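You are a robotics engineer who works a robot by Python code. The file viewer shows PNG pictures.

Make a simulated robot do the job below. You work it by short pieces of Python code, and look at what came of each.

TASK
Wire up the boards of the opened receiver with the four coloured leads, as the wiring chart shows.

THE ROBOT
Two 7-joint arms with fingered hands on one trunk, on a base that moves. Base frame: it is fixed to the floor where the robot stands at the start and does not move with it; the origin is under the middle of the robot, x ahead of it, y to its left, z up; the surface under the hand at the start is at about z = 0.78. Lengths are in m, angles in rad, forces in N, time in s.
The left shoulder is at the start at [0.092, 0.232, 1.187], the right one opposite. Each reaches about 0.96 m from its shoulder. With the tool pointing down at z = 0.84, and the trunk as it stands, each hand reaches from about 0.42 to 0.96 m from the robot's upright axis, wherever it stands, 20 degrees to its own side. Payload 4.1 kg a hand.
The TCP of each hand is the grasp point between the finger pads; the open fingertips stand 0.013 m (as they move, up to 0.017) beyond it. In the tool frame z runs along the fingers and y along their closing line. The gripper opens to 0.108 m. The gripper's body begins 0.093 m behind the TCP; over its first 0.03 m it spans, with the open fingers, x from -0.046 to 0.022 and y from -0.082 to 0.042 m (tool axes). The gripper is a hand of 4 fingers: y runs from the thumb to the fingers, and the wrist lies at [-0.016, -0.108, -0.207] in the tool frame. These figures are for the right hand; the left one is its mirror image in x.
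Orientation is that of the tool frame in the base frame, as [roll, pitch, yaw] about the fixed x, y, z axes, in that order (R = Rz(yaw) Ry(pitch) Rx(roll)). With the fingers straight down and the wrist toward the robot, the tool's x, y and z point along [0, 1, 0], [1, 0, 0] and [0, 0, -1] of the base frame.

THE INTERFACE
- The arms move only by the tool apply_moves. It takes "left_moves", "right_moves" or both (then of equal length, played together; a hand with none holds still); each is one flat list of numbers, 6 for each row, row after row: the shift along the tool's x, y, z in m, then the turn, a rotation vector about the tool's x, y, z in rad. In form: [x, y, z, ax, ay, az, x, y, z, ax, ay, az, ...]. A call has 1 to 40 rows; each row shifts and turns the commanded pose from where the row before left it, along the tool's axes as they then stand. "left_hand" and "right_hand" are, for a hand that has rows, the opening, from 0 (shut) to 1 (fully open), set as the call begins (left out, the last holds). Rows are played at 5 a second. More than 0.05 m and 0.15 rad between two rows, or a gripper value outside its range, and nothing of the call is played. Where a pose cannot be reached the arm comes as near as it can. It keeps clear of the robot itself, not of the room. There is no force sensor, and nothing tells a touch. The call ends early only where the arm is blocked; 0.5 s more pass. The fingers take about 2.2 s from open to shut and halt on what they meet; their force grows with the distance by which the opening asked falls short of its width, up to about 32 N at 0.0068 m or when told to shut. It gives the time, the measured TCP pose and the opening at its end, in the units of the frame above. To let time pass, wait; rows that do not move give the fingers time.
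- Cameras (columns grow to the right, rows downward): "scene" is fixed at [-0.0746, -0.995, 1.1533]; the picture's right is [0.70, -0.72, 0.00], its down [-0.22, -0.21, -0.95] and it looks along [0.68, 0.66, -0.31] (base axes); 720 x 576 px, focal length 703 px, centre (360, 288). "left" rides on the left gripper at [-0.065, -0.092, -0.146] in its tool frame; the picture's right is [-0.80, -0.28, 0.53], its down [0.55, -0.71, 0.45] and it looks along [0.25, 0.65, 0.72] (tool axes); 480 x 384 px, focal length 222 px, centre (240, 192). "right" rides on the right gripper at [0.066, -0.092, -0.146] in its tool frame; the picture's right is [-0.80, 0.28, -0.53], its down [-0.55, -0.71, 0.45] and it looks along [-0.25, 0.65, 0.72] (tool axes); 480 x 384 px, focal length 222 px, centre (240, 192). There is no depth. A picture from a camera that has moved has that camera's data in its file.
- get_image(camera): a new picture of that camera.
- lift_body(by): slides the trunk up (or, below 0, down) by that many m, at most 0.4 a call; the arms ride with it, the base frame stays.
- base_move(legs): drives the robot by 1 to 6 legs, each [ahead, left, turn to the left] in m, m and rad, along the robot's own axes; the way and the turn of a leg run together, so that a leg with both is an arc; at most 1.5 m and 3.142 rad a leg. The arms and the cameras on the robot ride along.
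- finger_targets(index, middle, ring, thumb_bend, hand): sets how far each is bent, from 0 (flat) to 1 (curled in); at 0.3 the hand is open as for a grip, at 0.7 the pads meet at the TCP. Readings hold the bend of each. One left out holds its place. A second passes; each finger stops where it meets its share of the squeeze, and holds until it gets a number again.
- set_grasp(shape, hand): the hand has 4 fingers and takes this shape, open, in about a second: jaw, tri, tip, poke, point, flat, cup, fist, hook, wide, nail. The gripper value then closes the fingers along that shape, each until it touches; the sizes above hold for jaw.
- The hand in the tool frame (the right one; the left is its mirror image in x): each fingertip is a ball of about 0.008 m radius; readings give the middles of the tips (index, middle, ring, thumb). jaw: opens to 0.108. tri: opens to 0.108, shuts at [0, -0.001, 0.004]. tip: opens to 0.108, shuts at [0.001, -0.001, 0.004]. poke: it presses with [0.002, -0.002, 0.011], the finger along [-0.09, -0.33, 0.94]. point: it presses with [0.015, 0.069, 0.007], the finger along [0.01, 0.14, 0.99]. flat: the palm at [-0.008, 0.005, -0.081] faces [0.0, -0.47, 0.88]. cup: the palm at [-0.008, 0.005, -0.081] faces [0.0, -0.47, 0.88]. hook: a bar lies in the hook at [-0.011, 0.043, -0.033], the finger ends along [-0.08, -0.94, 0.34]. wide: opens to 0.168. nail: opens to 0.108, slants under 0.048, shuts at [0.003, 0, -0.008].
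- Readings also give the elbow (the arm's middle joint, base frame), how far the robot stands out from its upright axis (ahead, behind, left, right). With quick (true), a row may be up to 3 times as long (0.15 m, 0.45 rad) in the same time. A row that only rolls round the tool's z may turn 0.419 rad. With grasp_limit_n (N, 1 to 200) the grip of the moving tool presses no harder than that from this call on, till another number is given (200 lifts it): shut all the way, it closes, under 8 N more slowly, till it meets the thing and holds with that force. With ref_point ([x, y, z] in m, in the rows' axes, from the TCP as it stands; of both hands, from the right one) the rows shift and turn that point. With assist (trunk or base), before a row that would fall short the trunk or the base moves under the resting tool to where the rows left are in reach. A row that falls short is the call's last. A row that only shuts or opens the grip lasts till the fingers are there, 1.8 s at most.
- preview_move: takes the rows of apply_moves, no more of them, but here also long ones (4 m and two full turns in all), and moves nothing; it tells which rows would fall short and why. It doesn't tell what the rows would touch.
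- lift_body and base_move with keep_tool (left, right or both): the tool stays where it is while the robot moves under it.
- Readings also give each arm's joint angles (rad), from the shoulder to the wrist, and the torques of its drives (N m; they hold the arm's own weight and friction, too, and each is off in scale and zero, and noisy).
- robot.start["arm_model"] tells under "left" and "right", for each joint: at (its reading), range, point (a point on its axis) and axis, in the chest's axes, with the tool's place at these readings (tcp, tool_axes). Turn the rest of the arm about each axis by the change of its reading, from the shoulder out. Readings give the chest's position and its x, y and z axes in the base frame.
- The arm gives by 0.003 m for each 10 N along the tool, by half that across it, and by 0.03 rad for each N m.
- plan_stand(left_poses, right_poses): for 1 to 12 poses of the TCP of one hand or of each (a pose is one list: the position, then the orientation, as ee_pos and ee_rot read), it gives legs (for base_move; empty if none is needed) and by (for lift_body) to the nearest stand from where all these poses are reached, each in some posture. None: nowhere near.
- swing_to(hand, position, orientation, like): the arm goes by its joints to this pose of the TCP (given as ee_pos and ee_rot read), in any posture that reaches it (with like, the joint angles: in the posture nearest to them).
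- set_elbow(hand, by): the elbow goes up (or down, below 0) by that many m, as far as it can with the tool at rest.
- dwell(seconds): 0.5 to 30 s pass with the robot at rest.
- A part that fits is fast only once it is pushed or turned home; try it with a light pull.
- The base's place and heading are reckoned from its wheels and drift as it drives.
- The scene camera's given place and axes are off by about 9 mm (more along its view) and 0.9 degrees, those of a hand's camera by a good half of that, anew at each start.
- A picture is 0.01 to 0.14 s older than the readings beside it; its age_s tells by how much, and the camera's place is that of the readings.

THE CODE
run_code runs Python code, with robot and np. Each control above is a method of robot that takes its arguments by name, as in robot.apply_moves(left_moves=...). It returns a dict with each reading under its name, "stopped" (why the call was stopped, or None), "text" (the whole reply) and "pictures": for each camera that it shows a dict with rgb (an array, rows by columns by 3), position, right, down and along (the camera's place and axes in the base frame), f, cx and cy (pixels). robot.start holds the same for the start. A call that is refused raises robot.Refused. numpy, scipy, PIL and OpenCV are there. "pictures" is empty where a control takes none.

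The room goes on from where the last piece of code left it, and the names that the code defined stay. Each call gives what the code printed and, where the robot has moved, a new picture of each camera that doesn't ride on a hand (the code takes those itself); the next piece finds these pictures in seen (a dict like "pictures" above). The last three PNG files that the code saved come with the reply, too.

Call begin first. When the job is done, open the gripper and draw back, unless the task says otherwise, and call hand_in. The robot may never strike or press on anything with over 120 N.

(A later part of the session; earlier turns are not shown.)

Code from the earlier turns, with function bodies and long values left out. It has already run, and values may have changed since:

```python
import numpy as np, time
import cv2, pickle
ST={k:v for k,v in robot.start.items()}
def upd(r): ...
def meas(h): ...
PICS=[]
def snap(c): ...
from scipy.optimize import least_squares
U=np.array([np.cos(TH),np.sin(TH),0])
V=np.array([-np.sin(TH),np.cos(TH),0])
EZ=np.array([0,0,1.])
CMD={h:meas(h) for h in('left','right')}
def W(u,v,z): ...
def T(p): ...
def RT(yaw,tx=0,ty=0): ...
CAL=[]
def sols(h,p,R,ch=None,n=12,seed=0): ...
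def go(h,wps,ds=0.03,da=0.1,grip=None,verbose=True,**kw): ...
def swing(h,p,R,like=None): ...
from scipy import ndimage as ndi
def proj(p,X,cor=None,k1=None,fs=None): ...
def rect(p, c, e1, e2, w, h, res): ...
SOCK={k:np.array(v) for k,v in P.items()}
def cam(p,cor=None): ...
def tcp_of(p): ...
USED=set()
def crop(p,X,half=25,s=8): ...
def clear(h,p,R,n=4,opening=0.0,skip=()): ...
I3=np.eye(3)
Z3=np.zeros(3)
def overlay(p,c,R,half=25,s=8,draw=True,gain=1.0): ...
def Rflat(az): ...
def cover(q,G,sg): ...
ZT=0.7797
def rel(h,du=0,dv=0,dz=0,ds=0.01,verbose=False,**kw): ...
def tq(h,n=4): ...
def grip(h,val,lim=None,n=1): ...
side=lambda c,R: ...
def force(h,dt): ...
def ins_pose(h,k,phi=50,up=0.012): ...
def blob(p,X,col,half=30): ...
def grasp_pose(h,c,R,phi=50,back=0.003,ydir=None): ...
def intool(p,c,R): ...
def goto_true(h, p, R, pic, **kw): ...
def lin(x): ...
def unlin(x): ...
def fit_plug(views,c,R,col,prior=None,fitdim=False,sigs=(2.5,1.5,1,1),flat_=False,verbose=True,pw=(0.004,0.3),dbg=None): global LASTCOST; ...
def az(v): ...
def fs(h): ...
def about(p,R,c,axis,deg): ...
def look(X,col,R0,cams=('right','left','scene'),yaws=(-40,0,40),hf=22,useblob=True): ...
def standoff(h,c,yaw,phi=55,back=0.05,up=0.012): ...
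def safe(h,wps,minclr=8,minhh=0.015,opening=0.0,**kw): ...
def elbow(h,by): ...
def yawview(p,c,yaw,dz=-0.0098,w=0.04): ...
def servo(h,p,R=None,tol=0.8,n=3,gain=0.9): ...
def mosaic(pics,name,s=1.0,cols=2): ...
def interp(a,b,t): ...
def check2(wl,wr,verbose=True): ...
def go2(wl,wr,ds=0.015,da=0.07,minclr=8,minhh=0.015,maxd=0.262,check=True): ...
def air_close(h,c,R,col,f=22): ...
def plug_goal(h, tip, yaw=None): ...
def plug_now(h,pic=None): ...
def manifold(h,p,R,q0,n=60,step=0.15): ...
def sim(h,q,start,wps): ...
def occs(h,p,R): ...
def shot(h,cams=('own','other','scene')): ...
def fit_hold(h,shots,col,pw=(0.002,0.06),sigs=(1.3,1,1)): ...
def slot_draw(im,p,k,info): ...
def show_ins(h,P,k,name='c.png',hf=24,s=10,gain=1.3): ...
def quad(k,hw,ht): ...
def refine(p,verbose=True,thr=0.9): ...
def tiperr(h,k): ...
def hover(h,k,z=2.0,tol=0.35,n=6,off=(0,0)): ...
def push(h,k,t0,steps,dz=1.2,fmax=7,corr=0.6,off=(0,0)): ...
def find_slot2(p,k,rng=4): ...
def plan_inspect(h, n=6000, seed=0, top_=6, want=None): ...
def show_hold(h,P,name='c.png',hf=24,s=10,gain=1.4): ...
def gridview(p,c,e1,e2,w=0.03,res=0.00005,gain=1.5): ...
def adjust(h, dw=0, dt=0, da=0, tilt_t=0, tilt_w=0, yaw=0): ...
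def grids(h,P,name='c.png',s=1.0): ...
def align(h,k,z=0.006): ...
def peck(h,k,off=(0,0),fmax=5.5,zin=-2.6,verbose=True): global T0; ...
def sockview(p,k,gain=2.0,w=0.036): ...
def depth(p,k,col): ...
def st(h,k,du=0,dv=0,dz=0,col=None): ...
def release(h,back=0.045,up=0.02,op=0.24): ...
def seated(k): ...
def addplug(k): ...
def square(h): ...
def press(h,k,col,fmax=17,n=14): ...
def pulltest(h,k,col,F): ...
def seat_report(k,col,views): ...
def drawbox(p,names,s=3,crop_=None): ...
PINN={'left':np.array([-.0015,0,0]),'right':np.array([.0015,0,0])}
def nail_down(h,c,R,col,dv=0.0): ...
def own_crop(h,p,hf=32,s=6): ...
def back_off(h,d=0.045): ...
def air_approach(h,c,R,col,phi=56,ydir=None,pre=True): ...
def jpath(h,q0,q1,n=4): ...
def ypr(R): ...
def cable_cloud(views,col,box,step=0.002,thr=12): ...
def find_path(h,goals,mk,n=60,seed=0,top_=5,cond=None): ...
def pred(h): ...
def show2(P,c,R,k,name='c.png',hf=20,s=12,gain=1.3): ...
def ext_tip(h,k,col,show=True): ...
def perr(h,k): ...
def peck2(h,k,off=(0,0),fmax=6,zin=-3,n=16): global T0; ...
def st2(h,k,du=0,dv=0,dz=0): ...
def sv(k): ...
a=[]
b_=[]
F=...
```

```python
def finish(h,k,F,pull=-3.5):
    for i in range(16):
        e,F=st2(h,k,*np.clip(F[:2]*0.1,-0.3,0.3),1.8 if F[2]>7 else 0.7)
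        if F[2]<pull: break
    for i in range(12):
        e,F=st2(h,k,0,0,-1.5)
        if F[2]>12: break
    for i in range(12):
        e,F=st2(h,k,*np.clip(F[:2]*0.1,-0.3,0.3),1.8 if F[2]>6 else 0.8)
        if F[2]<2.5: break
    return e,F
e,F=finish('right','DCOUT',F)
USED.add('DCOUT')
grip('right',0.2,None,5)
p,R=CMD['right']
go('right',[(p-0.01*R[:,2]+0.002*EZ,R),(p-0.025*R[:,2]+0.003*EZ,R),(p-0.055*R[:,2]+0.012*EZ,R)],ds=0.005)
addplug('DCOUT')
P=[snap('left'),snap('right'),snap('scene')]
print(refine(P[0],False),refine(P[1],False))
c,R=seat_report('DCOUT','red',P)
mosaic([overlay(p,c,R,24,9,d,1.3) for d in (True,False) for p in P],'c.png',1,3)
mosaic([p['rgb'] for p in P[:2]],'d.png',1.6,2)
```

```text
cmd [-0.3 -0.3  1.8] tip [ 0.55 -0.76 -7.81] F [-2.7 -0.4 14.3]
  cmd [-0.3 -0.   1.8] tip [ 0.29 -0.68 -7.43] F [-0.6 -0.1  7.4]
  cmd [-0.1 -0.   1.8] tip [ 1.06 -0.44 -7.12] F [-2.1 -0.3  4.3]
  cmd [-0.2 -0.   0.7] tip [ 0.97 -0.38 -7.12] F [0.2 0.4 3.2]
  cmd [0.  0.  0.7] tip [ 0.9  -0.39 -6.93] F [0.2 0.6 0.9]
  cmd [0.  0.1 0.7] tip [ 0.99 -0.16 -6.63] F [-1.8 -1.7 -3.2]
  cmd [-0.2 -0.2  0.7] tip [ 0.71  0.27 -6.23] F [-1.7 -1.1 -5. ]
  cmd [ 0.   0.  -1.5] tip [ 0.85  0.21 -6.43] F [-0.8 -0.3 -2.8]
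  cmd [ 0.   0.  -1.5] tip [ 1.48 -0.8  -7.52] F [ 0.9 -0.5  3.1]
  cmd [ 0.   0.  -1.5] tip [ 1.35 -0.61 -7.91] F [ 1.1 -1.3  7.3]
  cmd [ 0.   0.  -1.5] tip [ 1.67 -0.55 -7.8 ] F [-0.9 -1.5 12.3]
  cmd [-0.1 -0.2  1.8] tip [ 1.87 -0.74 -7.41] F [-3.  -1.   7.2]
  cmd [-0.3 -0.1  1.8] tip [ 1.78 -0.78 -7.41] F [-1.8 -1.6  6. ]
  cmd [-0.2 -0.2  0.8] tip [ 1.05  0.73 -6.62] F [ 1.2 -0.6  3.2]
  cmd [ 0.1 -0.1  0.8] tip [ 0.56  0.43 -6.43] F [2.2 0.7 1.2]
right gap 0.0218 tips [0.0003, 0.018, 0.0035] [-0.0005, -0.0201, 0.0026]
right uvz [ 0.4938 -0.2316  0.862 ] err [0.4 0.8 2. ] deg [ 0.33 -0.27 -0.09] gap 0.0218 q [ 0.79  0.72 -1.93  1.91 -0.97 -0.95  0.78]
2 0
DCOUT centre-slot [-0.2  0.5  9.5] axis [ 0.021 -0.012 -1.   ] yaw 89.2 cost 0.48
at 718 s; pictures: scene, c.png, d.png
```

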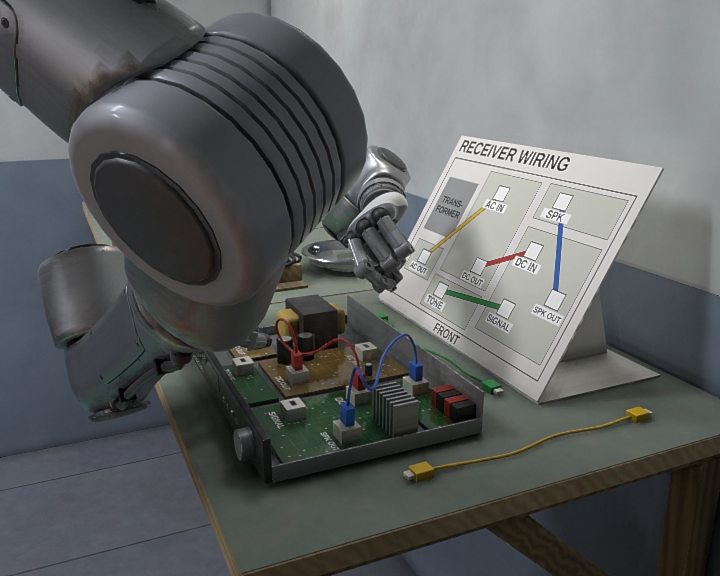

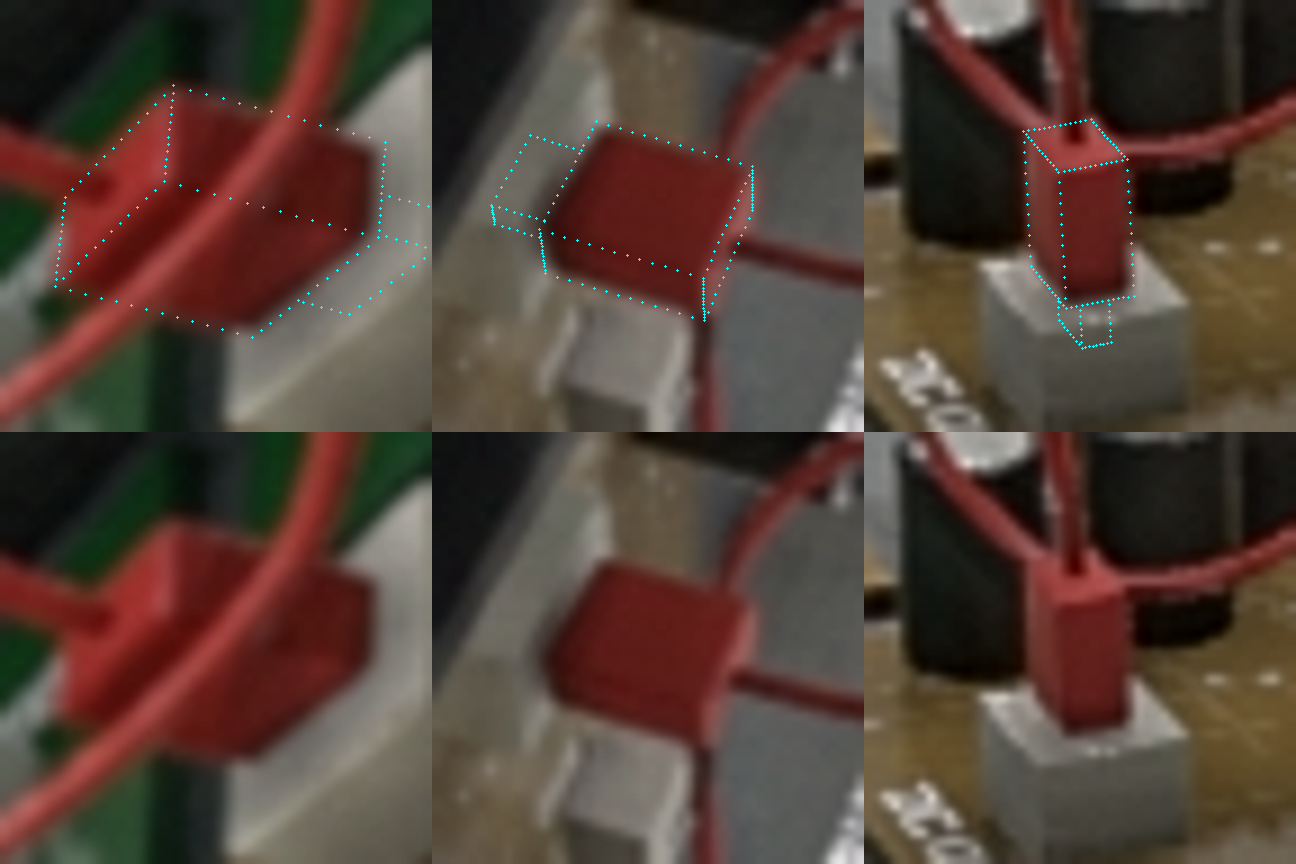

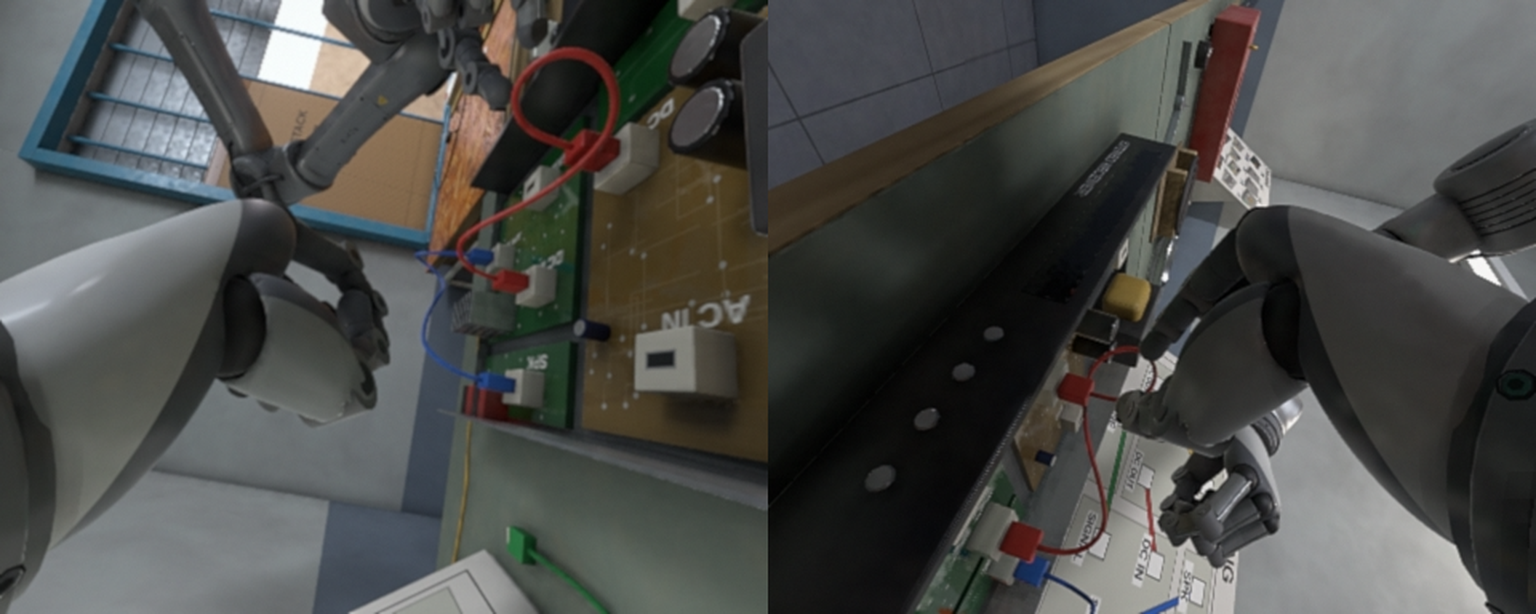

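```python
p,R=CMD['right']
safe('right',[(p+0.06*EZ-0.01*V,R),(W(.53,-.40,.99),RT(95,0,-50))],ds=0.02)
p,R=CMD['left']
safe('left',[(p+0.07*EZ+0.05*V,R),(W(.62,-.08,1.02),RT(-100,0,0))],ds=0.02)
for k in ['ACOUT','ACIN','TONE','SIG']:
    for h in ['left','right']:
        for phi in (62,-18,-25,-35):
            p,R=ins_pose(h,k,phi,0.0127)
            s=sols(h,p,R,n=8)
            print(k,h,phi,[x for x in clear(h,p,R,5,opening=0.004) if x[1]!='s'+k][:2],'ik',(round(s[0][0],2),s[0][1].round(1)) if s else None)
print(ST['chest position'],ST['trunk travel left (down, up)'])
```

```text
right clear (33.9, 'panel', 'ixPIP') hands (0.1, 'ixMCP', 'ixT') joint margin 0.30 [ 1.   1.4 -1.8  2.2 -0.9 -0.4  1. ]
right uvz [ 0.5299 -0.4     0.9907] err [-0.1 -0.   0.7] deg [ 0.24  0.   -0.39] gap 0.0218 q [ 1.02  1.37 -1.85  2.22 -0.89 -0.4   0.98]
left clear (54.5, 'rear', 'thT') hands (0.153, 'ixPIP', 'ixT') joint margin 0.42 [ 1.6  0.9 -2.1  1.6 -0.3  0.7  1.4]
left uvz [ 0.6228 -0.0803  1.0212] err [ 2.8 -0.3  1.2] deg [-0.2   0.38  0.03] gap 0.0 q [ 1.6   0.93 -2.12  1.54 -0.31  0.68  1.4 ]
ACOUT left 62 [(1.5, 'panel', 'ixP'), (13.0, 'panel', 'ixMCP')] ik (np.float64(0.81), array([-0.1,  0.5, -0.5,  1.7, -1.9,  0.3,  1. ]))
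ACOUT left -18 [(5.2, 'trafo', 'rPIP'), (7.9, 'wind', 'rPIP')] ik (np.float64(1.07), array([ 0.9,  0.7, -1.5,  1.2, -1. ,  0.9,  1.9]))
ACOUT left -25 [(-0.3, 'trafo', 'rPIP'), (2.2, 'trafo', 'rDIP')] ik (np.float64(1.01), array([ 0.9,  0.7, -1.5,  1.1, -0.9,  1. ,  1.9]))
ACOUT left -35 [(-6.6, 'wind', 'rPIP'), (-5.2, 'trafo', 'rDIP')] ik (np.float64(0.83), array([ 0.9,  0.6, -1.6,  0.9, -0.7,  1.2,  1.8]))
ACOUT right 62 [(1.0, 'panel', 'ixP'), (13.5, 'panel', 'ixMCP')] ik (np.float64(0.69), array([ 0.3,  0.3, -1.3,  1.5, -0.9, -0.6,  0.2]))
ACOUT right -18 [(5.8, 'trafo', 'rPIP'), (7.9, 'wind', 'rPIP')] ik (np.float64(0.71), array([ 0.9,  0.3, -1.3,  1.4,  1.5, -0.9, -0.4]))
ACOUT right -25 [(0.4, 'trafo', 'rPIP'), (2.2, 'trafo', 'rDIP')] ik (np.float64(0.66), array([ 0.9,  0.3, -1.2,  1.3,  1.7, -1. , -0.5]))
ACOUT right -35 [(-6.5, 'wind', 'rPIP'), (-5.2, 'trafo', 'rDIP')] ik (np.float64(0.55), array([ 0.9,  0.2, -1.1,  1. ,  1.8, -1.2, -0.7]))
ACIN left 62 [(-1.9, 'trafo', 'thMCP'), (-1.0, 'trafo', 'thP')] ik (np.float64(0.94), array([ 0.5,  0.5, -1.3,  1.4, -1. , -0.4,  0.7]))
ACIN left -18 [(11.3, 'rear', 'rPIP'), (12.9, 'rear', 'thIP')] ik (np.float64(0.69), array([ 1. ,  0.3, -1. ,  0.9,  1.7, -1.2, -1. ]))
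ACIN left -25 [(6.9, 'rear', 'rPIP'), (9.3, 'rear', 'mPIP')] ik (np.float64(0.4), array([ 1.1,  0.1, -0.8,  0.4,  1.7, -1.4, -1.2]))
ACIN left -35 [(2.2, 'rear', 'rPIP'), (3.8, 'rear', 'mPIP')] ik None
ACIN right 62 [(-1.7, 'trafo', 'ixP'), (-0.5, 'trafo', 'ixPIP')] ik (np.float64(0.82), array([ 0.4,  0.4, -1.2,  1.4, -0.8, -0.3,  0.3]))
ACIN right -18 [(11.2, 'rear', 'rPIP'), (12.1, 'rear', 'thIP')] ik (np.float64(0.63), array([ 1. ,  0.2, -1. ,  0.8,  1.7, -1.2, -1. ]))
ACIN right -25 [(6.6, 'rear', 'rPIP'), (9.4, 'rear', 'mPIP')] ik None
ACIN right -35 [(1.7, 'rear', 'rPIP'), (3.8, 'rear', 'mPIP')] ik None
TONE left 62 [(-9.7, 'panel', 'ixPIP'), (2.0, 'panel', 'thP')] ik (np.float64(0.76), array([ 0.1,  0.6, -1.2,  1.8, -1. , -0.4,  0.3]))
TONE left -18 [(8.7, 'pDCOUT', 'rPIP'), (16.4, 'pDCOUT', 'mPIP')] ik (np.float64(0.94), array([ 0.9,  0.6, -1.6,  1.3, -1. ,  0.7,  2.1]))
TONE left -25 [(5.1, 'pDCOUT', 'rPIP'), (11.5, 'pDCOUT', 'mPIP')] ik (np.float64(0.98), array([ 0.9,  0.6, -1.6,  1.2, -0.9,  0.9,  2. ]))
TONE left -35 [(2.9, 'pDCOUT', 'rPIP'), (5.1, 'pDCOUT', 'mPIP')] ik (np.float64(0.93), array([ 1. ,  0.5, -1.6,  1. , -0.8,  1. ,  2. ]))
TONE right 62 [(-9.7, 'panel', 'ixPIP'), (2.0, 'panel', 'thP')] ik (np.float64(0.82), array([ 0.2,  0.5, -1.3,  1.7, -0.9, -0.5,  0.2]))
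TONE right -18 [(15.6, 'caps', 'rPIP'), (19.3, 'floor', 'ixT')] ik (np.float64(0.88), array([ 1. ,  0.5, -1.6,  1.3, -1. ,  0.7,  2.1]))
TONE right -25 [(10.0, 'caps', 'rPIP'), (15.1, 'caps', 'rDIP')] ik (np.float64(0.87), array([ 1. ,  0.5, -1.6,  1.1, -0.9,  0.8,  2.1]))
TONE right -35 [(1.8, 'caps', 'rPIP'), (6.0, 'caps', 'rDIP')] ik (np.float64(0.79), array([ 1. ,  0.4, -1.6,  1. , -0.7,  1. ,  2. ]))
SIG left 62 [(-0.1, 'panel', 'ixP'), (7.4, 'panel', 'ixPIP')] ik (np.float64(0.71), array([ 0.3,  0.3, -1.3,  1.6, -0.9, -0.6,  0.2]))
SIG left -18 [(15.2, 'pSPKOUT', 'mPIP'), (19.2, 'floor', 'ixT')] ik (np.float64(0.74), array([ 0.9,  0.3, -1.3,  1.5,  1.5, -0.9, -0.4]))
SIG left -25 [(13.1, 'pSPKOUT', 'mPIP'), (16.6, 'pDCIN', 'rDIP')] ik (np.float64(0.69), array([ 0.9,  0.3, -1.2,  1.3,  1.6, -1. , -0.5]))
SIG left -35 [(8.9, 'pDCIN', 'rDIP'), (10.9, 'pSPKOUT', 'mPIP')] ik (np.float64(0.6), array([ 0.9,  0.2, -1.2,  1.1,  1.8, -1.2, -0.6]))
SIG right 62 [(-0.1, 'panel', 'ixP'), (6.4, 'panel', 'ixPIP')] ik (np.float64(0.79), array([-0.2,  0.5, -0.5,  1.7, -2. ,  0.3,  0.9]))
SIG right -18 [(16.3, 'pSPKOUT', 'thP'), (18.4, 'pSPKOUT', 'thIP')] ik (np.float64(1.07), array([ 0.9,  0.7, -1.5,  1.3, -1. ,  0.9,  1.9]))
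SIG right -25 [(12.8, 'pSPKOUT', 'thP'), (16.6, 'pDCIN', 'rDIP')] ik (np.float64(1.04), array([ 0.9,  0.7, -1.5,  1.2, -0.9,  1. ,  1.9]))
SIG right -35 [(8.5, 'pSPKOUT', 'thP'), (8.9, 'pDCIN', 'rDIP')] ik (np.float64(0.87), array([ 0.9,  0.6, -1.6,  1. , -0.8,  1.1,  1.9]))
[-0.0449, -0.2141, 1.3355] [-0.834, 0.106]
at 725 s; pictures: scene
```

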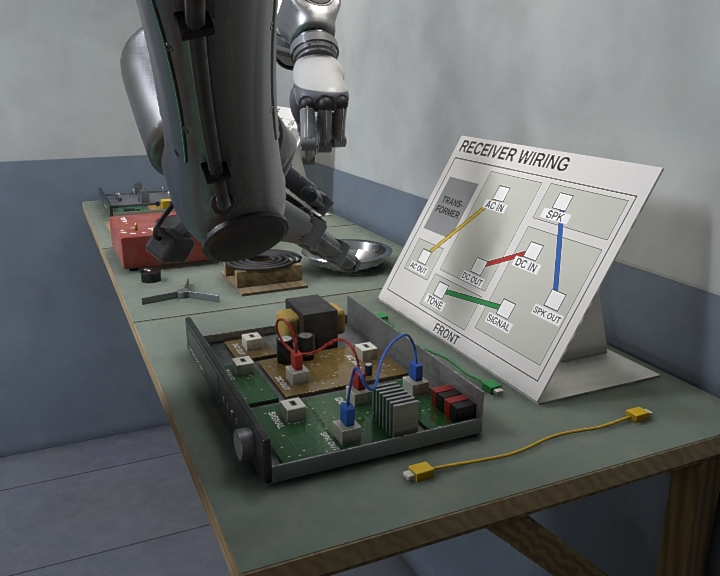

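```python
cands=[]
for p in PICS:
    if p['cam']!='scene' and p.get('n',0)>=5:
        o=T(cam(p)[0]);cands.append((p['id'],p['cam'],p['n'],o.round(2)))
print(len(PICS),len(cands))
for c in cands[:200:3]: print(c)
print(type(CAL),len(CAL))
```

```text
590 15
(7, 'right', 8, array([ 0.49, -0.4 ,  1.  ]))
(166, 'right', 5, array([ 0.51, -0.43,  0.86]))
(293, 'right', 5, array([ 0.46, -0.41,  0.87]))
(390, 'left', 5, array([ 0.44, -0.03,  0.98]))
(394, 'right', 6, array([ 0.59, -0.33,  1.31]))
<class 'list'> 14
at 725 s; pictures: none, as the robot has not moved
```

```python
print([(type(c)) for c in CAL][:2])
CP=[c for c in CAL if isinstance(c,dict)]
U0=set(USED);USED.clear()
for p in CP:
    if p['cam']=='scene': continue
    n=refine(p,False);print(p['id'],p['cam'],n,T(cam(p)[0]).round(2))
USED.update(U0)
```

```text
[<class 'dict'>, <class 'dict'>]
3 right 7 [ 0.49 -0.33  1.15]
4 right 7 [ 0.46 -0.4   1.14]
5 right 8 [ 0.43 -0.51  1.06]
6 right 7 [ 0.48 -0.47  1.11]
7 right 8 [ 0.49 -0.4   1.  ]
8 right 7 [ 0.54 -0.32  1.07]
9 right 6 [ 0.62 -0.35  1.07]
10 right 7 [ 0.58 -0.21  1.1 ]
11 left 7 [ 0.5  -0.08  1.01]
12 left 7 [ 0.55 -0.14  1.08]
13 left 6 [ 0.62 -0.11  1.07]
14 left 6 [ 0.58 -0.25  1.1 ]
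15 left 6 [ 0.56 -0.22  1.08]
16 left 8 [ 0.51 -0.22  1.08]
at 725 s; pictures: none, as the robot has not moved
```

```python
def ortho(p,c,w,h,res=0.0005):
    return rect(p,c,-V,-U,w,h,res)[0]
byid={p['id']:p for p in CP}
C0=W(.57,-.23,.791)
mosaic([np.clip(ortho(byid[i],C0,.36,.25,0.0004)*1.3,0,255).astype(np.uint8) for i in (7,11,8,16)],'c.png',1,2)
```

```text
at 725 s; pictures: c.png
```

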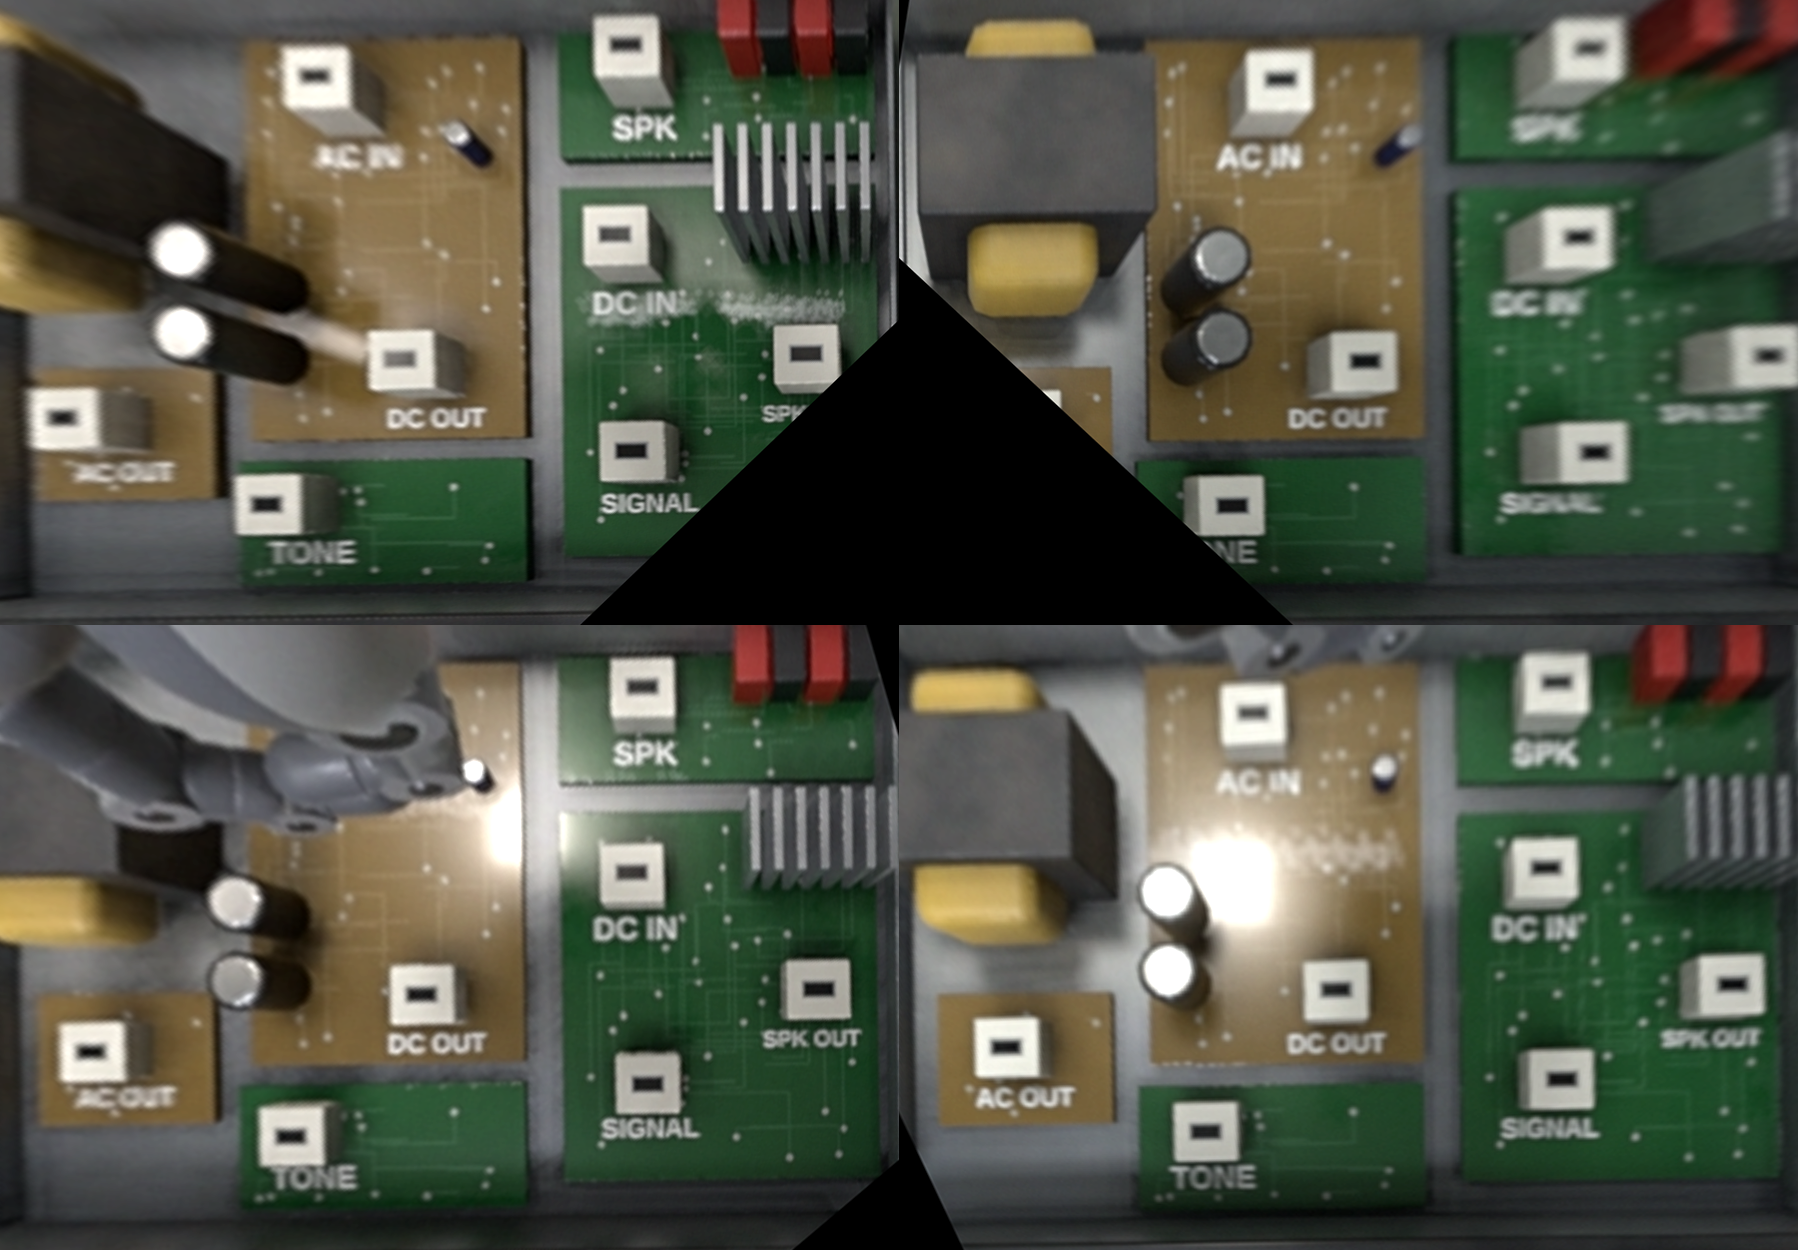

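```python
LRES=0.0002;LW,LH=0.05,0.022
def mk_labels(zp,ref=16):
    L={}
    for k in SOCK:
        c=SOCK[k]-0.0225*U;c=c.copy();c[2]=zp
        im=rect(byid[ref],c,-V,-U,LW,LH,LRES)[0].astype(float);L[k]=(c,lin(im[...,2]))
    return L
def find_label(p,k,rng=4,L=None):
    c,tm=(L or LAB)[k];o,Rc=cam(p)
    if (c-o)@Rc[:,2]<0.03 or (o[2]-c[2])<0.28*np.linalg.norm(o-c): return None,0
    a,b=0.02,0.007;Q=np.array([c+s*a*(-V)+t*b*(-U) for s,t in((-1,-1),(1,-1),(1,1),(-1,1))]);q=proj(p,Q);Hh,Ww=p['rgb'].shape[:2]
    if q.min()<3 or q[:,0].max()>Ww-3 or q[:,1].max()>Hh-3: return None,0
    tp=np.array([[LW/2-a,LH/2-b],[LW/2+a,LH/2-b],[LW/2+a,LH/2+b],[LW/2-a,LH/2+b]])/LRES
    x0,y0=np.floor(q.min(0)).astype(int)-3;x1,y1=np.ceil(q.max(0)).astype(int)+3;S=4
    Hm=cv2.getPerspectiveTransform((tp-0.5).astype(np.float32),((q-[x0,y0])*S-0.5).astype(np.float32))
    w=cv2.warpPerspective(tm.astype(np.float32),Hm,((x1-x0)*S,(y1-y0)*S),borderMode=cv2.BORDER_REPLICATE)
    w=cv2.resize(cv2.GaussianBlur(w,(0,0),0.35*S),(x1-x0,y1-y0),interpolation=cv2.INTER_AREA)
    yy,xx=np.mgrid[y0:y1,x0:x1];G=np.c_[xx.ravel(),yy.ravel()]+0.5;m=cover(q,G,0.3)>0.5
    if m.sum()<70: return None,0
    G=G[m];t=w.ravel()[m];t=t-t.mean();t/=np.linalg.norm(t)+1e-9;g=lin(p['rgb'][...,2].astype(float))
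    def sc(d):
        I_=ndi.map_coordinates(g,[G[:,1]-.5+d[1],G[:,0]-.5+d[0]],order=1,mode='nearest');I_=I_-I_.mean();return -I_@t/(np.linalg.norm(I_)+1e-9)
    gs=np.arange(-rng,rng+.1,1.0);best=min((sc((a_,b_)),a_,b_) for a_ in gs for b_ in gs);d=np.array(best[1:]);v=best[0]
    for st_ in(.5,.25,.12,.06):
        v,a_,b_=min((sc(d+[a_,b_]),a_,b_) for a_ in(-st_,0,st_) for b_ in(-st_,0,st_));d=d+[a_,b_]
    return proj(p,c)+d,-v
for zp in (0.7895,0.7903,0.791,0.7917):
    L=mk_labels(zp);r=[];qs=[]
    for p in CP:
        if p['id']==16: continue
        for k in SOCK:
            uv,q=find_label(p,k,2,L)
            if q>0.8: r.append(uv-proj(p,L[k][0]))
            if q>0: qs.append(q)
    print(zp,len(r),len(qs),'rms px',np.sqrt((np.array(r)**2).mean(0)).round(3),np.percentile(qs,[10,25,50,75]).round(2))
```

```text
0.7895 83 96 rms px [0.561 0.592] [0.75 0.88 0.95 0.97]
0.7903 83 96 rms px [0.362 0.395] [0.75 0.88 0.95 0.97]
0.791 83 96 rms px [0.222 0.244] [0.75 0.88 0.95 0.97]
0.7917 82 96 rms px [0.155 0.179] [0.75 0.88 0.95 0.97]
at 725 s; pictures: none, as the robot has not moved
```

```python
for zp in (0.7917,0.792,0.7923,0.7927):
    L=mk_labels(zp);r=[]
    for p in CP:
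        if p['id']==16: continue
        for k in SOCK:
            uv,q=find_label(p,k,2,L)
            if q>0.85: r.append(uv-proj(p,L[k][0]))
    print(zp,len(r),'rms px',np.sqrt((np.array(r)**2).mean(0)).round(3))
LAB=mk_labels(0.7919);LPOS={}
for k in SOCK:
    ob=[(p,find_label(p,k,2)) for p in CP];ob=[(p,uv) for p,(uv,q) in ob if q>0.85]
    s=least_squares(lambda x:np.concatenate([proj(p,LAB[k][0]+x/1000)-uv for p,uv in ob]),np.zeros(3),loss='soft_l1',f_scale=0.2)
    LPOS[k]=LAB[k][0]+s.x/1000;print(k,len(ob),T(s.x).round(2),'rms %.2f'%np.sqrt((s.fun**2).mean()))
refine_old=refine
def refine(p,verbose=True,thr=0.9):
    p.pop('d',None);p['n']=0
    for it in range(2):
        ob=[]
        for k in SOCK:
            if k not in USED:
                uv,q=find_slot2(p,k,5 if it==0 else 1)
                if q>thr: ob.append((k,uv,q,SOCK[k],0.12))
            uv,q=find_label(p,k,4 if it==0 else 1)
            if q>0.85: ob.append(('L'+k,uv,q,LPOS[k],0.22))
        if not ob:
            if verbose: print(p['cam'],'no landmarks')
            p.pop('d',None);return 0
        def f(d):
            p['d']=d;return np.r_[np.concatenate([(proj(p,X)-uv)/sg for _,uv,_,X,sg in ob]),d[:3]/0.001,d[3:]/0.0012]
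        s=least_squares(f,np.zeros(6),loss='soft_l1',x_scale=0.001);p['d']=s.x
    if verbose: print(p['cam'],[(o[0],round(float(o[2]),2)) for o in ob],'d',(T(s.x[:3])*1000).round(2),np.degrees(T(s.x[3:])).round(2),'rms %.2f'%(np.sqrt((s.fun[:-6]**2).mean())))
    p['n']=len(ob);return len(ob)
import time
for h in ('left','right'):
    p=snap(h);t_=time.time();refine_old(p);refine(p);print(time.time()-t_)
```

```text
0.7917 75 rms px [0.153 0.161]
0.792 77 rms px [0.174 0.199]
0.7923 74 rms px [0.218 0.23 ]
0.7927 74 rms px [0.289 0.298]
ACOUT 9 [ 0.09  0.11 -0.29] rms 0.07
TONE 10 [ 0.01  0.01 -0.14] rms 0.10
DCOUT 13 [ 0.02 -0.05 -0.32] rms 0.10
ACIN 9 [ 0.42 -0.07 -0.33] rms 0.07
DCIN 12 [ 0.11 -0.07 -0.46] rms 0.10
SIG 11 [ 0.   -0.02 -0.48] rms 0.10
SPKOUT 11 [ 0.04 -0.35 -0.59] rms 0.08
SPK 10 [ 0.44  0.24 -0.65] rms 0.21
left [('ACOUT', 0.99), ('TONE', 1.0), ('ACIN', 1.0), ('SIG', 1.0)] d [1.54 0.16 0.92] [-0.01 -0.03  0.02] rms 0.05
left [('ACOUT', 1.0), ('LACOUT', 0.96), ('TONE', 1.0), ('LTONE', 0.9), ('ACIN', 1.0), ('SIG', 1.0), ('LSIG', 0.93), ('LSPK', 0.92)] d [1.56 0.18 0.88] [-0.   -0.03  0.03] rms 0.46
0.49582886695861816
right [('ACOUT', 0.99), ('TONE', 0.97), ('ACIN', 0.99), ('SIG', 1.0)] d [-1.03  1.92 -0.81] [-0.04  0.    0.01] rms 0.07
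right [('ACOUT', 0.99), ('LACOUT', 0.96), ('TONE', 0.97), ('LTONE', 0.93), ('LDCOUT', 0.86), ('ACIN', 0.99), ('LDCIN', 0.93), ('SIG', 1.0), ('LSIG', 0.96)] d [-0.98  1.93 -0.84] [-0.04 -0.    0.02] rms 0.65
0.5707576274871826
at 725 s; pictures: none, as the robot has not moved
```

```python
gY=(W(.5935,-.455,.90),RT(91))
ss=sols('right',*gY,n=20)
print([(round(m,2),q.round(1),T(P[3]).round(2)) for m,q,P in ss])
gD=(W(.5935,-.4534,.7877),RT(91))
print(clear('right',*gD,5,opening=0.02))
hold=(W(.58,-.23,1.16),RT(90,0,5))
for m,q,P in ss:
    print(q.round(1),sim('right',q,gY,[gD,(W(.64,-.45,1.16),RT(90,0,5)),hold]),sim('right',q,gY,[hold,(hold[0],RT(40,0,5))])[0],sim('right',q,gY,[hold,(hold[0],RT(140,0,5))])[0])
print(sim('right',ST['right_joint angles'],CMD['right'],[gY]))
```

```text
[(np.float64(1.12), array([ 0.8,  1.1, -1.3,  1.4, -1. ,  0.9,  1.7]), array([ 0.35, -0.73,  1.23])), (np.float64(0.73), array([ 0.7,  1. , -0.9,  1.8,  1.7, -1. , -1. ]), array([ 0.33, -0.74,  1.2 ])), (np.float64(0.17), array([ 1.5, -0.2,  2.4,  1.8,  2. ,  1.7,  0.1]), array([ 0.47, -0.3 ,  1.27]))]
[(-4.6, 'table', 'ixT'), (-4.4, 'table', 'thT'), (2.2, 'sink', 'ixPIP'), (4.0, 'wallR', 'ixDIP'), (5.4, 'floor', 'ixDIP')]
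[ 0.8  1.1 -1.3  1.4 -1.   0.9  1.7] (0.54, array([ 1.4 ,  0.89, -1.31,  1.62, -1.08,  1.  ,  2.46]), array([ 0.46, -0.63,  1.36])) -1.0 0.44
[ 0.7  1.  -0.9  1.8  1.7 -1.  -1. ] (0.51, array([ 1.22,  0.83, -0.94,  2.  ,  1.73, -1.18, -0.18]), array([ 0.46, -0.64,  1.3 ])) 0.23 0.31
[ 1.5 -0.2  2.4  1.8  2.   1.7  0.1] (-1.0, array([ 2.31, -0.4 ,  2.57,  2.  ,  1.76,  1.78,  0.65]), array([ 0.36, -0.16,  1.48])) -1.0 -1.0
(0.37, array([ 1.23,  1.09, -1.98,  1.49, -0.41,  0.59,  1.28]), array([ 0.4 , -0.72,  1.32]))
at 725 s; pictures: none, as the robot has not moved
```

```python
swing('right',W(.5935,-.455,.98),RT(91),like=[0.8,1.0,-0.9,2.0,1.6,-1.0,-0.9])
upd(robot.set_grasp(shape='nail',hand='right'));grip('right',0.25,None,5)
safe('right',[(W(.5935,-.458,.865),RT(91))],ds=0.02,opening=0.02)
cY,RY,P=look(W(.5935,-.4504,ZT+.0047),'yellow',Rflat(181),cams=('right','scene'),yaws=(0,),useblob=False)
cY,RY=fit_plug([(p,I3,Z3) for p in P],cY,RY,'yellow',flat_=2,sigs=(1.5,1,1),pw=(0.003,0.1))
print(T(cY),az(RY[:,2]),[p.get('n') for p in P])
mosaic([overlay(p,cY,RY,26,9,d) for d in (True,False) for p in P],'c.png',1,4)
mosaic([P[0]['rgb']],'d.png',1.6,1)
```

```text
right uvz [ 0.5927 -0.4546  0.9803] err [-0.8  0.4  0.3] deg [-0.15 -0.   -0.12] gap 0.0218 q [ 0.74  1.12 -0.85  1.92  1.73 -1.08 -0.83]
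right gap 0.0272 tips [0.0023, 0.0209, -0.0084] [-0.0007, -0.0219, -0.009]
right clear (43.0, 'sink', 'ixT') hands (0.266, 'ixP', 'ixMCP') joint margin 0.63 [ 0.6  1.  -0.9  1.7  1.7 -1.  -1. ]
right uvz [ 0.5936 -0.4582  0.8648] err [ 0.1 -0.2 -0.2] deg [-0.15 -0.   -0.12] gap 0.0272 q [ 0.63  0.98 -0.92  1.72  1.63 -1.   -1.  ]
   [ 0.5928 -0.4512  0.7846] yaw -88.6 [-1.    -0.025 -0.017] cost 0.350
px [619, 740] cost/px 0.356
[ 0.5928 -0.4512  0.7845] -178.08370897180117 [7, None]
at 735 s; pictures: scene, c.png, d.png
```

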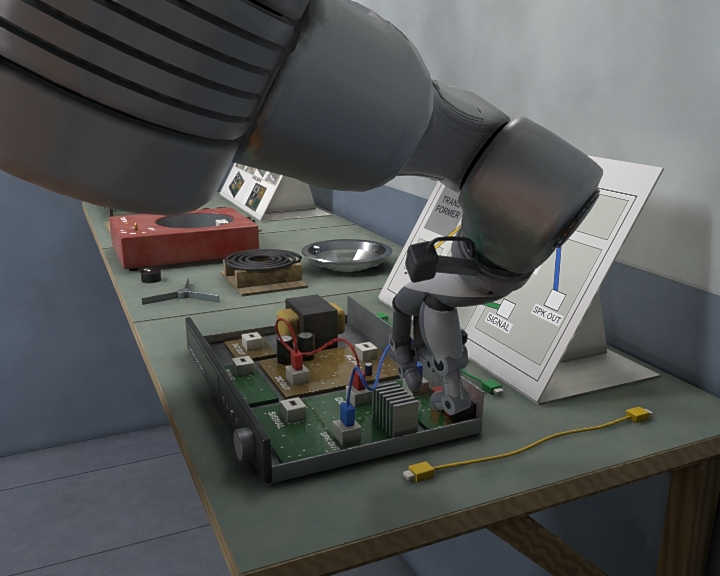

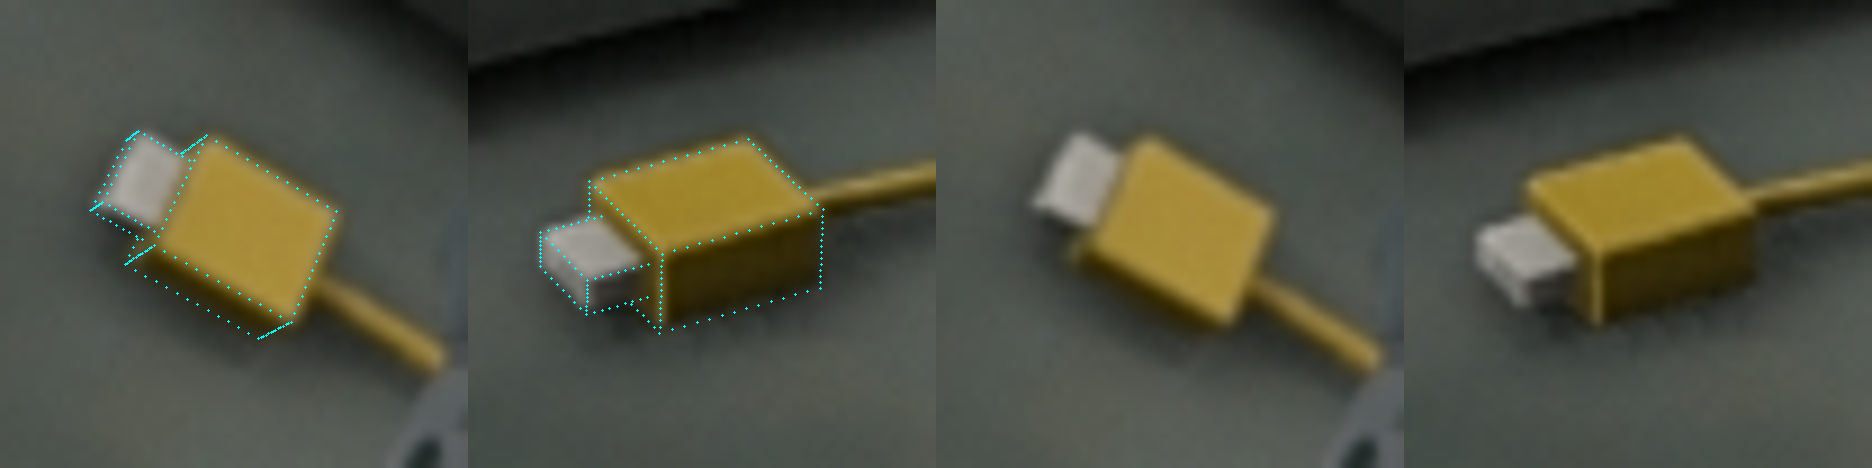

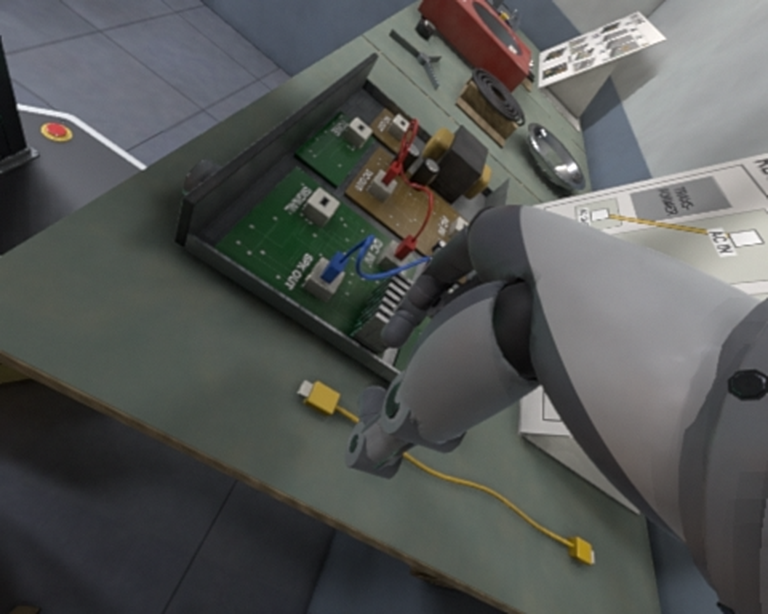

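```python
Rt=RT(98)
tgt=cY-Rt@PINN['right']-0.003*V-0.001*U
b=snap('right');refine(b,False);t,_=tcp_of(b);print('true-cmd',(T(t-CMD['right'][0])*1000).round(1))
goto_true('right',np.r_[tgt[:2],0.845],Rt,b,ds=0.008,da=0.05)
t0=tq('right',2)
for i in range(9):
    rel('right',0,0,-5,ds=0.005);F=force('right',np.array(ST['right_joint torques'])-t0);print('z %.4f'%meas('right')[0][2],F.round(1))
    if np.linalg.norm(F)>5: break
P=[snap('right'),snap('left'),snap('scene')];refine(P[0],False);refine(P[1],False)
mosaic([np.clip(crop(p,W(.595,-.415,.81),hf,s)[0]*1.4,0,255).astype(np.uint8) for p,hf,s in zip(P,(75,30,60),(4,10,5))],'c.png',1,3)
```

```text
true-cmd [ 0.2 -0.4 -1.2]
right uvz [ 0.5941 -0.4523  0.8459] err [0.8 1.7 0.9] deg [ 0.33 -0.01  0.1 ] gap 0.0272 q [ 0.65  0.93 -0.93  1.66  1.69 -1.07 -1.15]
z 0.8397 [ 0.1 -0.2 -0.1]
z 0.8343 [-0.   0.3 -0.1]
z 0.8304 [-0.   0.1 -1. ]
z 0.8256 [-0.2 -0.6  1.1]
z 0.8205 [ 0.  -0.2  1. ]
z 0.8160 [ 0.4 -0.7  0.6]
z 0.8101 [ 0.5 -0.7  0.6]
z 0.8044 [-0.  -0.1  0.2]
z 0.8000 [ 0.2 -0.8  0.6]
at 742 s; pictures: scene, c.png
```

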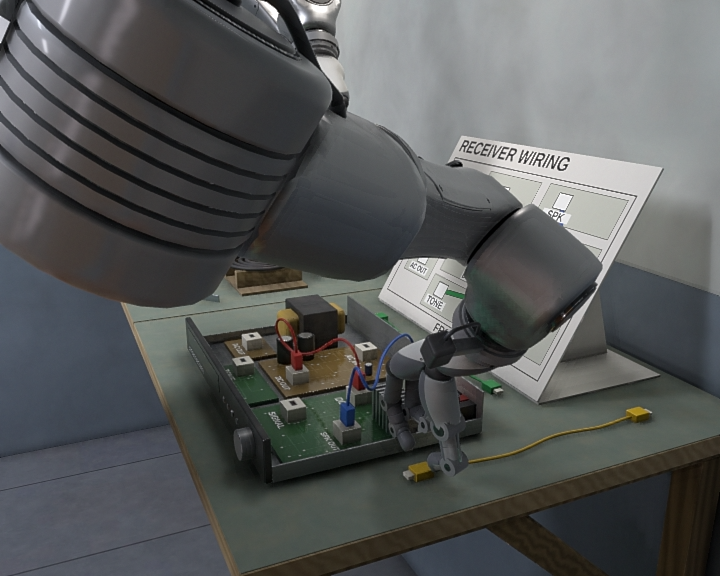

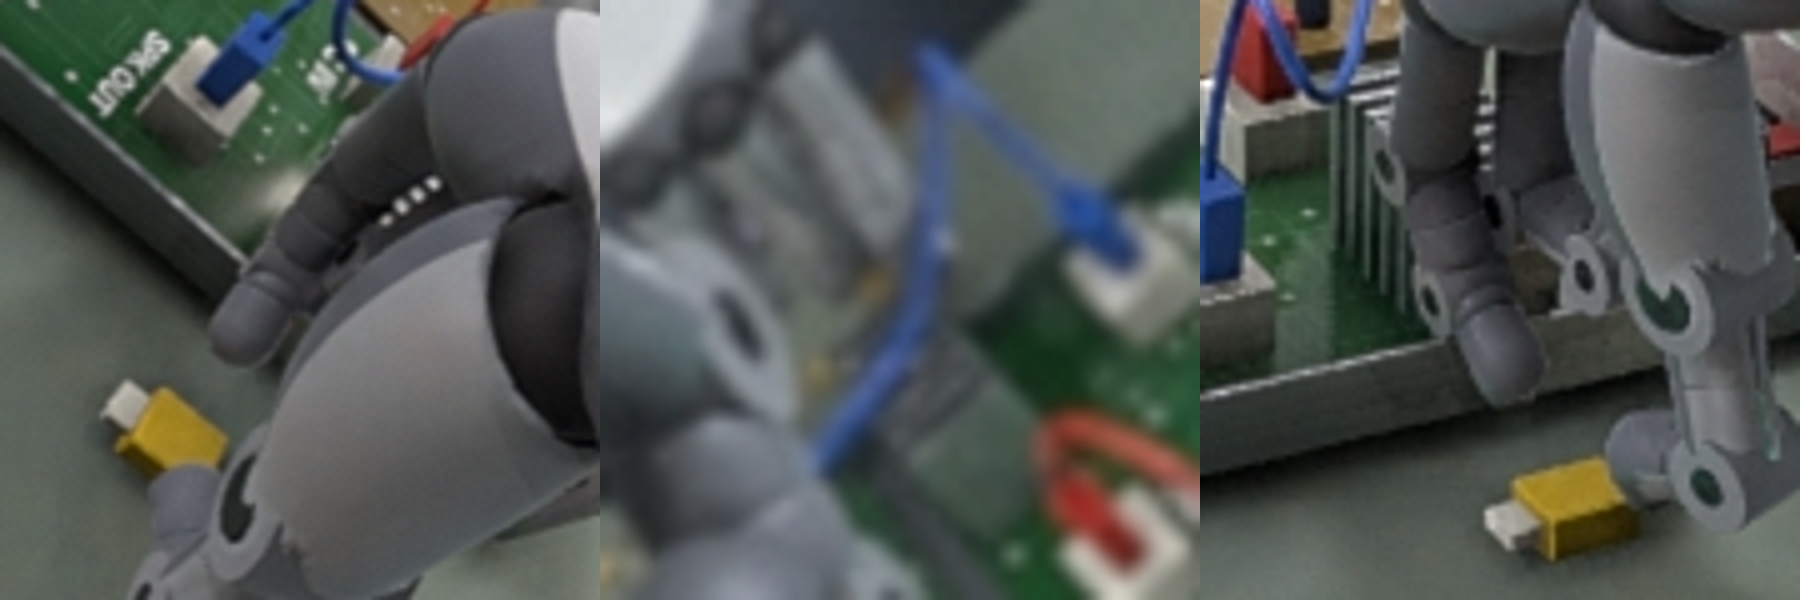

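```python
a=nail_down('right',cY,RY,'yellow',-0.003)
P=[snap('right'),snap('scene')];refine(P[0],False)
mosaic([np.clip(crop(p,W(.595,-.44,.795),hf,s)[0]*1.4,0,255).astype(np.uint8) for p,hf,s in zip(P,(60,60),(5,5))],'c.png',1,2)
```

```text
plug-pinch [ -0.1  -0.3 -14.9] plug est moved [-0.2 -0.1 -0.1]
  plug-pinch [ 0.9  0.3 -7.1] plug est moved [ 0.2  0.1 -0.2]
  z 0.7877 F [-1.8 -1.9 -0.9]
  z 0.7878 F [-1.3 -1.1  0.7]
  z 0.7846 F [-1.4 -1.7  1.3]
  z 0.7825 F [-1.6 -2.5  0.9]
  z 0.7831 F [ 0.7 -1.8  1.6]
  z 0.7828 F [-0.6 -3.   2. ]
  z 0.7814 F [-0.4 -3.2  3.8]
at 750 s; pictures: scene, c.png
```

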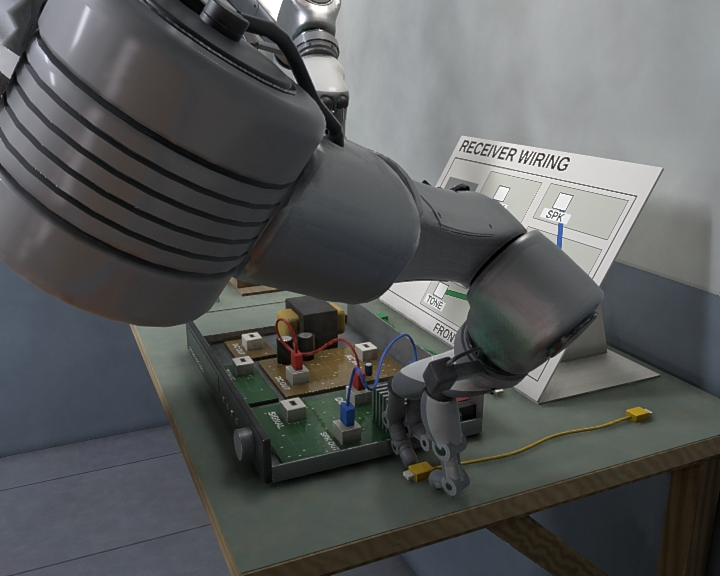

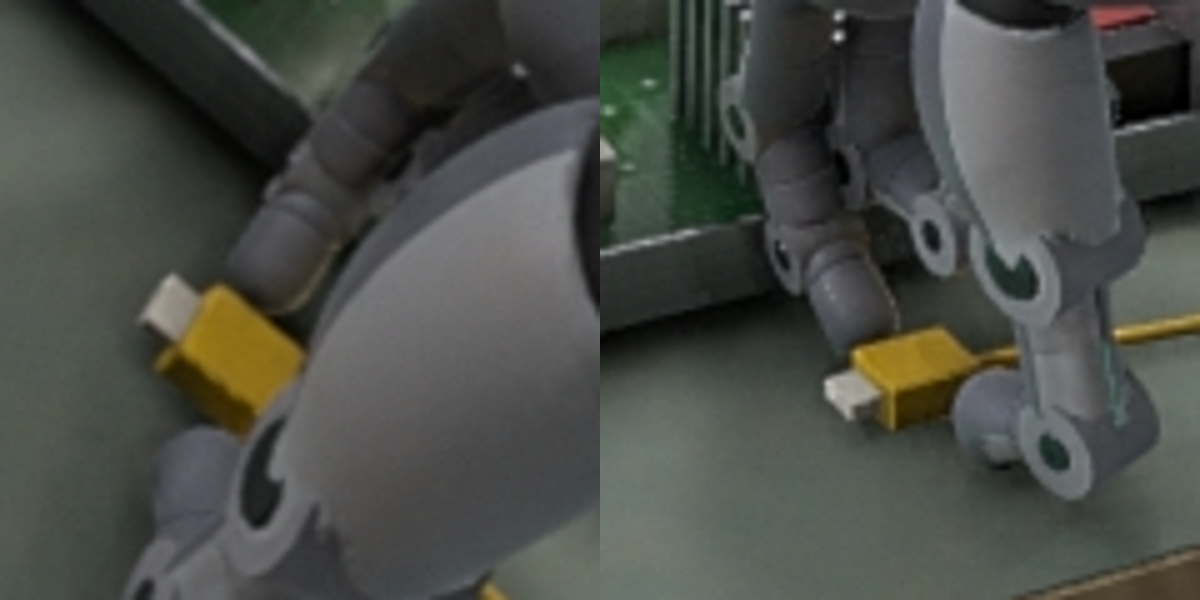

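```python
grip('right',0,5,8)
rel('right',0,-2,20,ds=0.004)
grip('right',0,12,4)
P=[snap('right'),snap('scene')];refine(P[0],False)
mosaic([np.clip(crop(p,meas('right')[0],hf,s)[0]*1.4,0,255).astype(np.uint8) for p,hf,s in zip(P,(60,60),(5,5))],'c.png',1,2)
```

```text
right gap 0.0136 tips [0.0031, 0.0142, -0.0082] [0.0013, -0.0143, -0.0088]
right gap 0.0125 tips [0.0037, 0.0131, -0.0078] [0.0013, -0.0143, -0.0088]
at 755 s; pictures: scene, c.png
```

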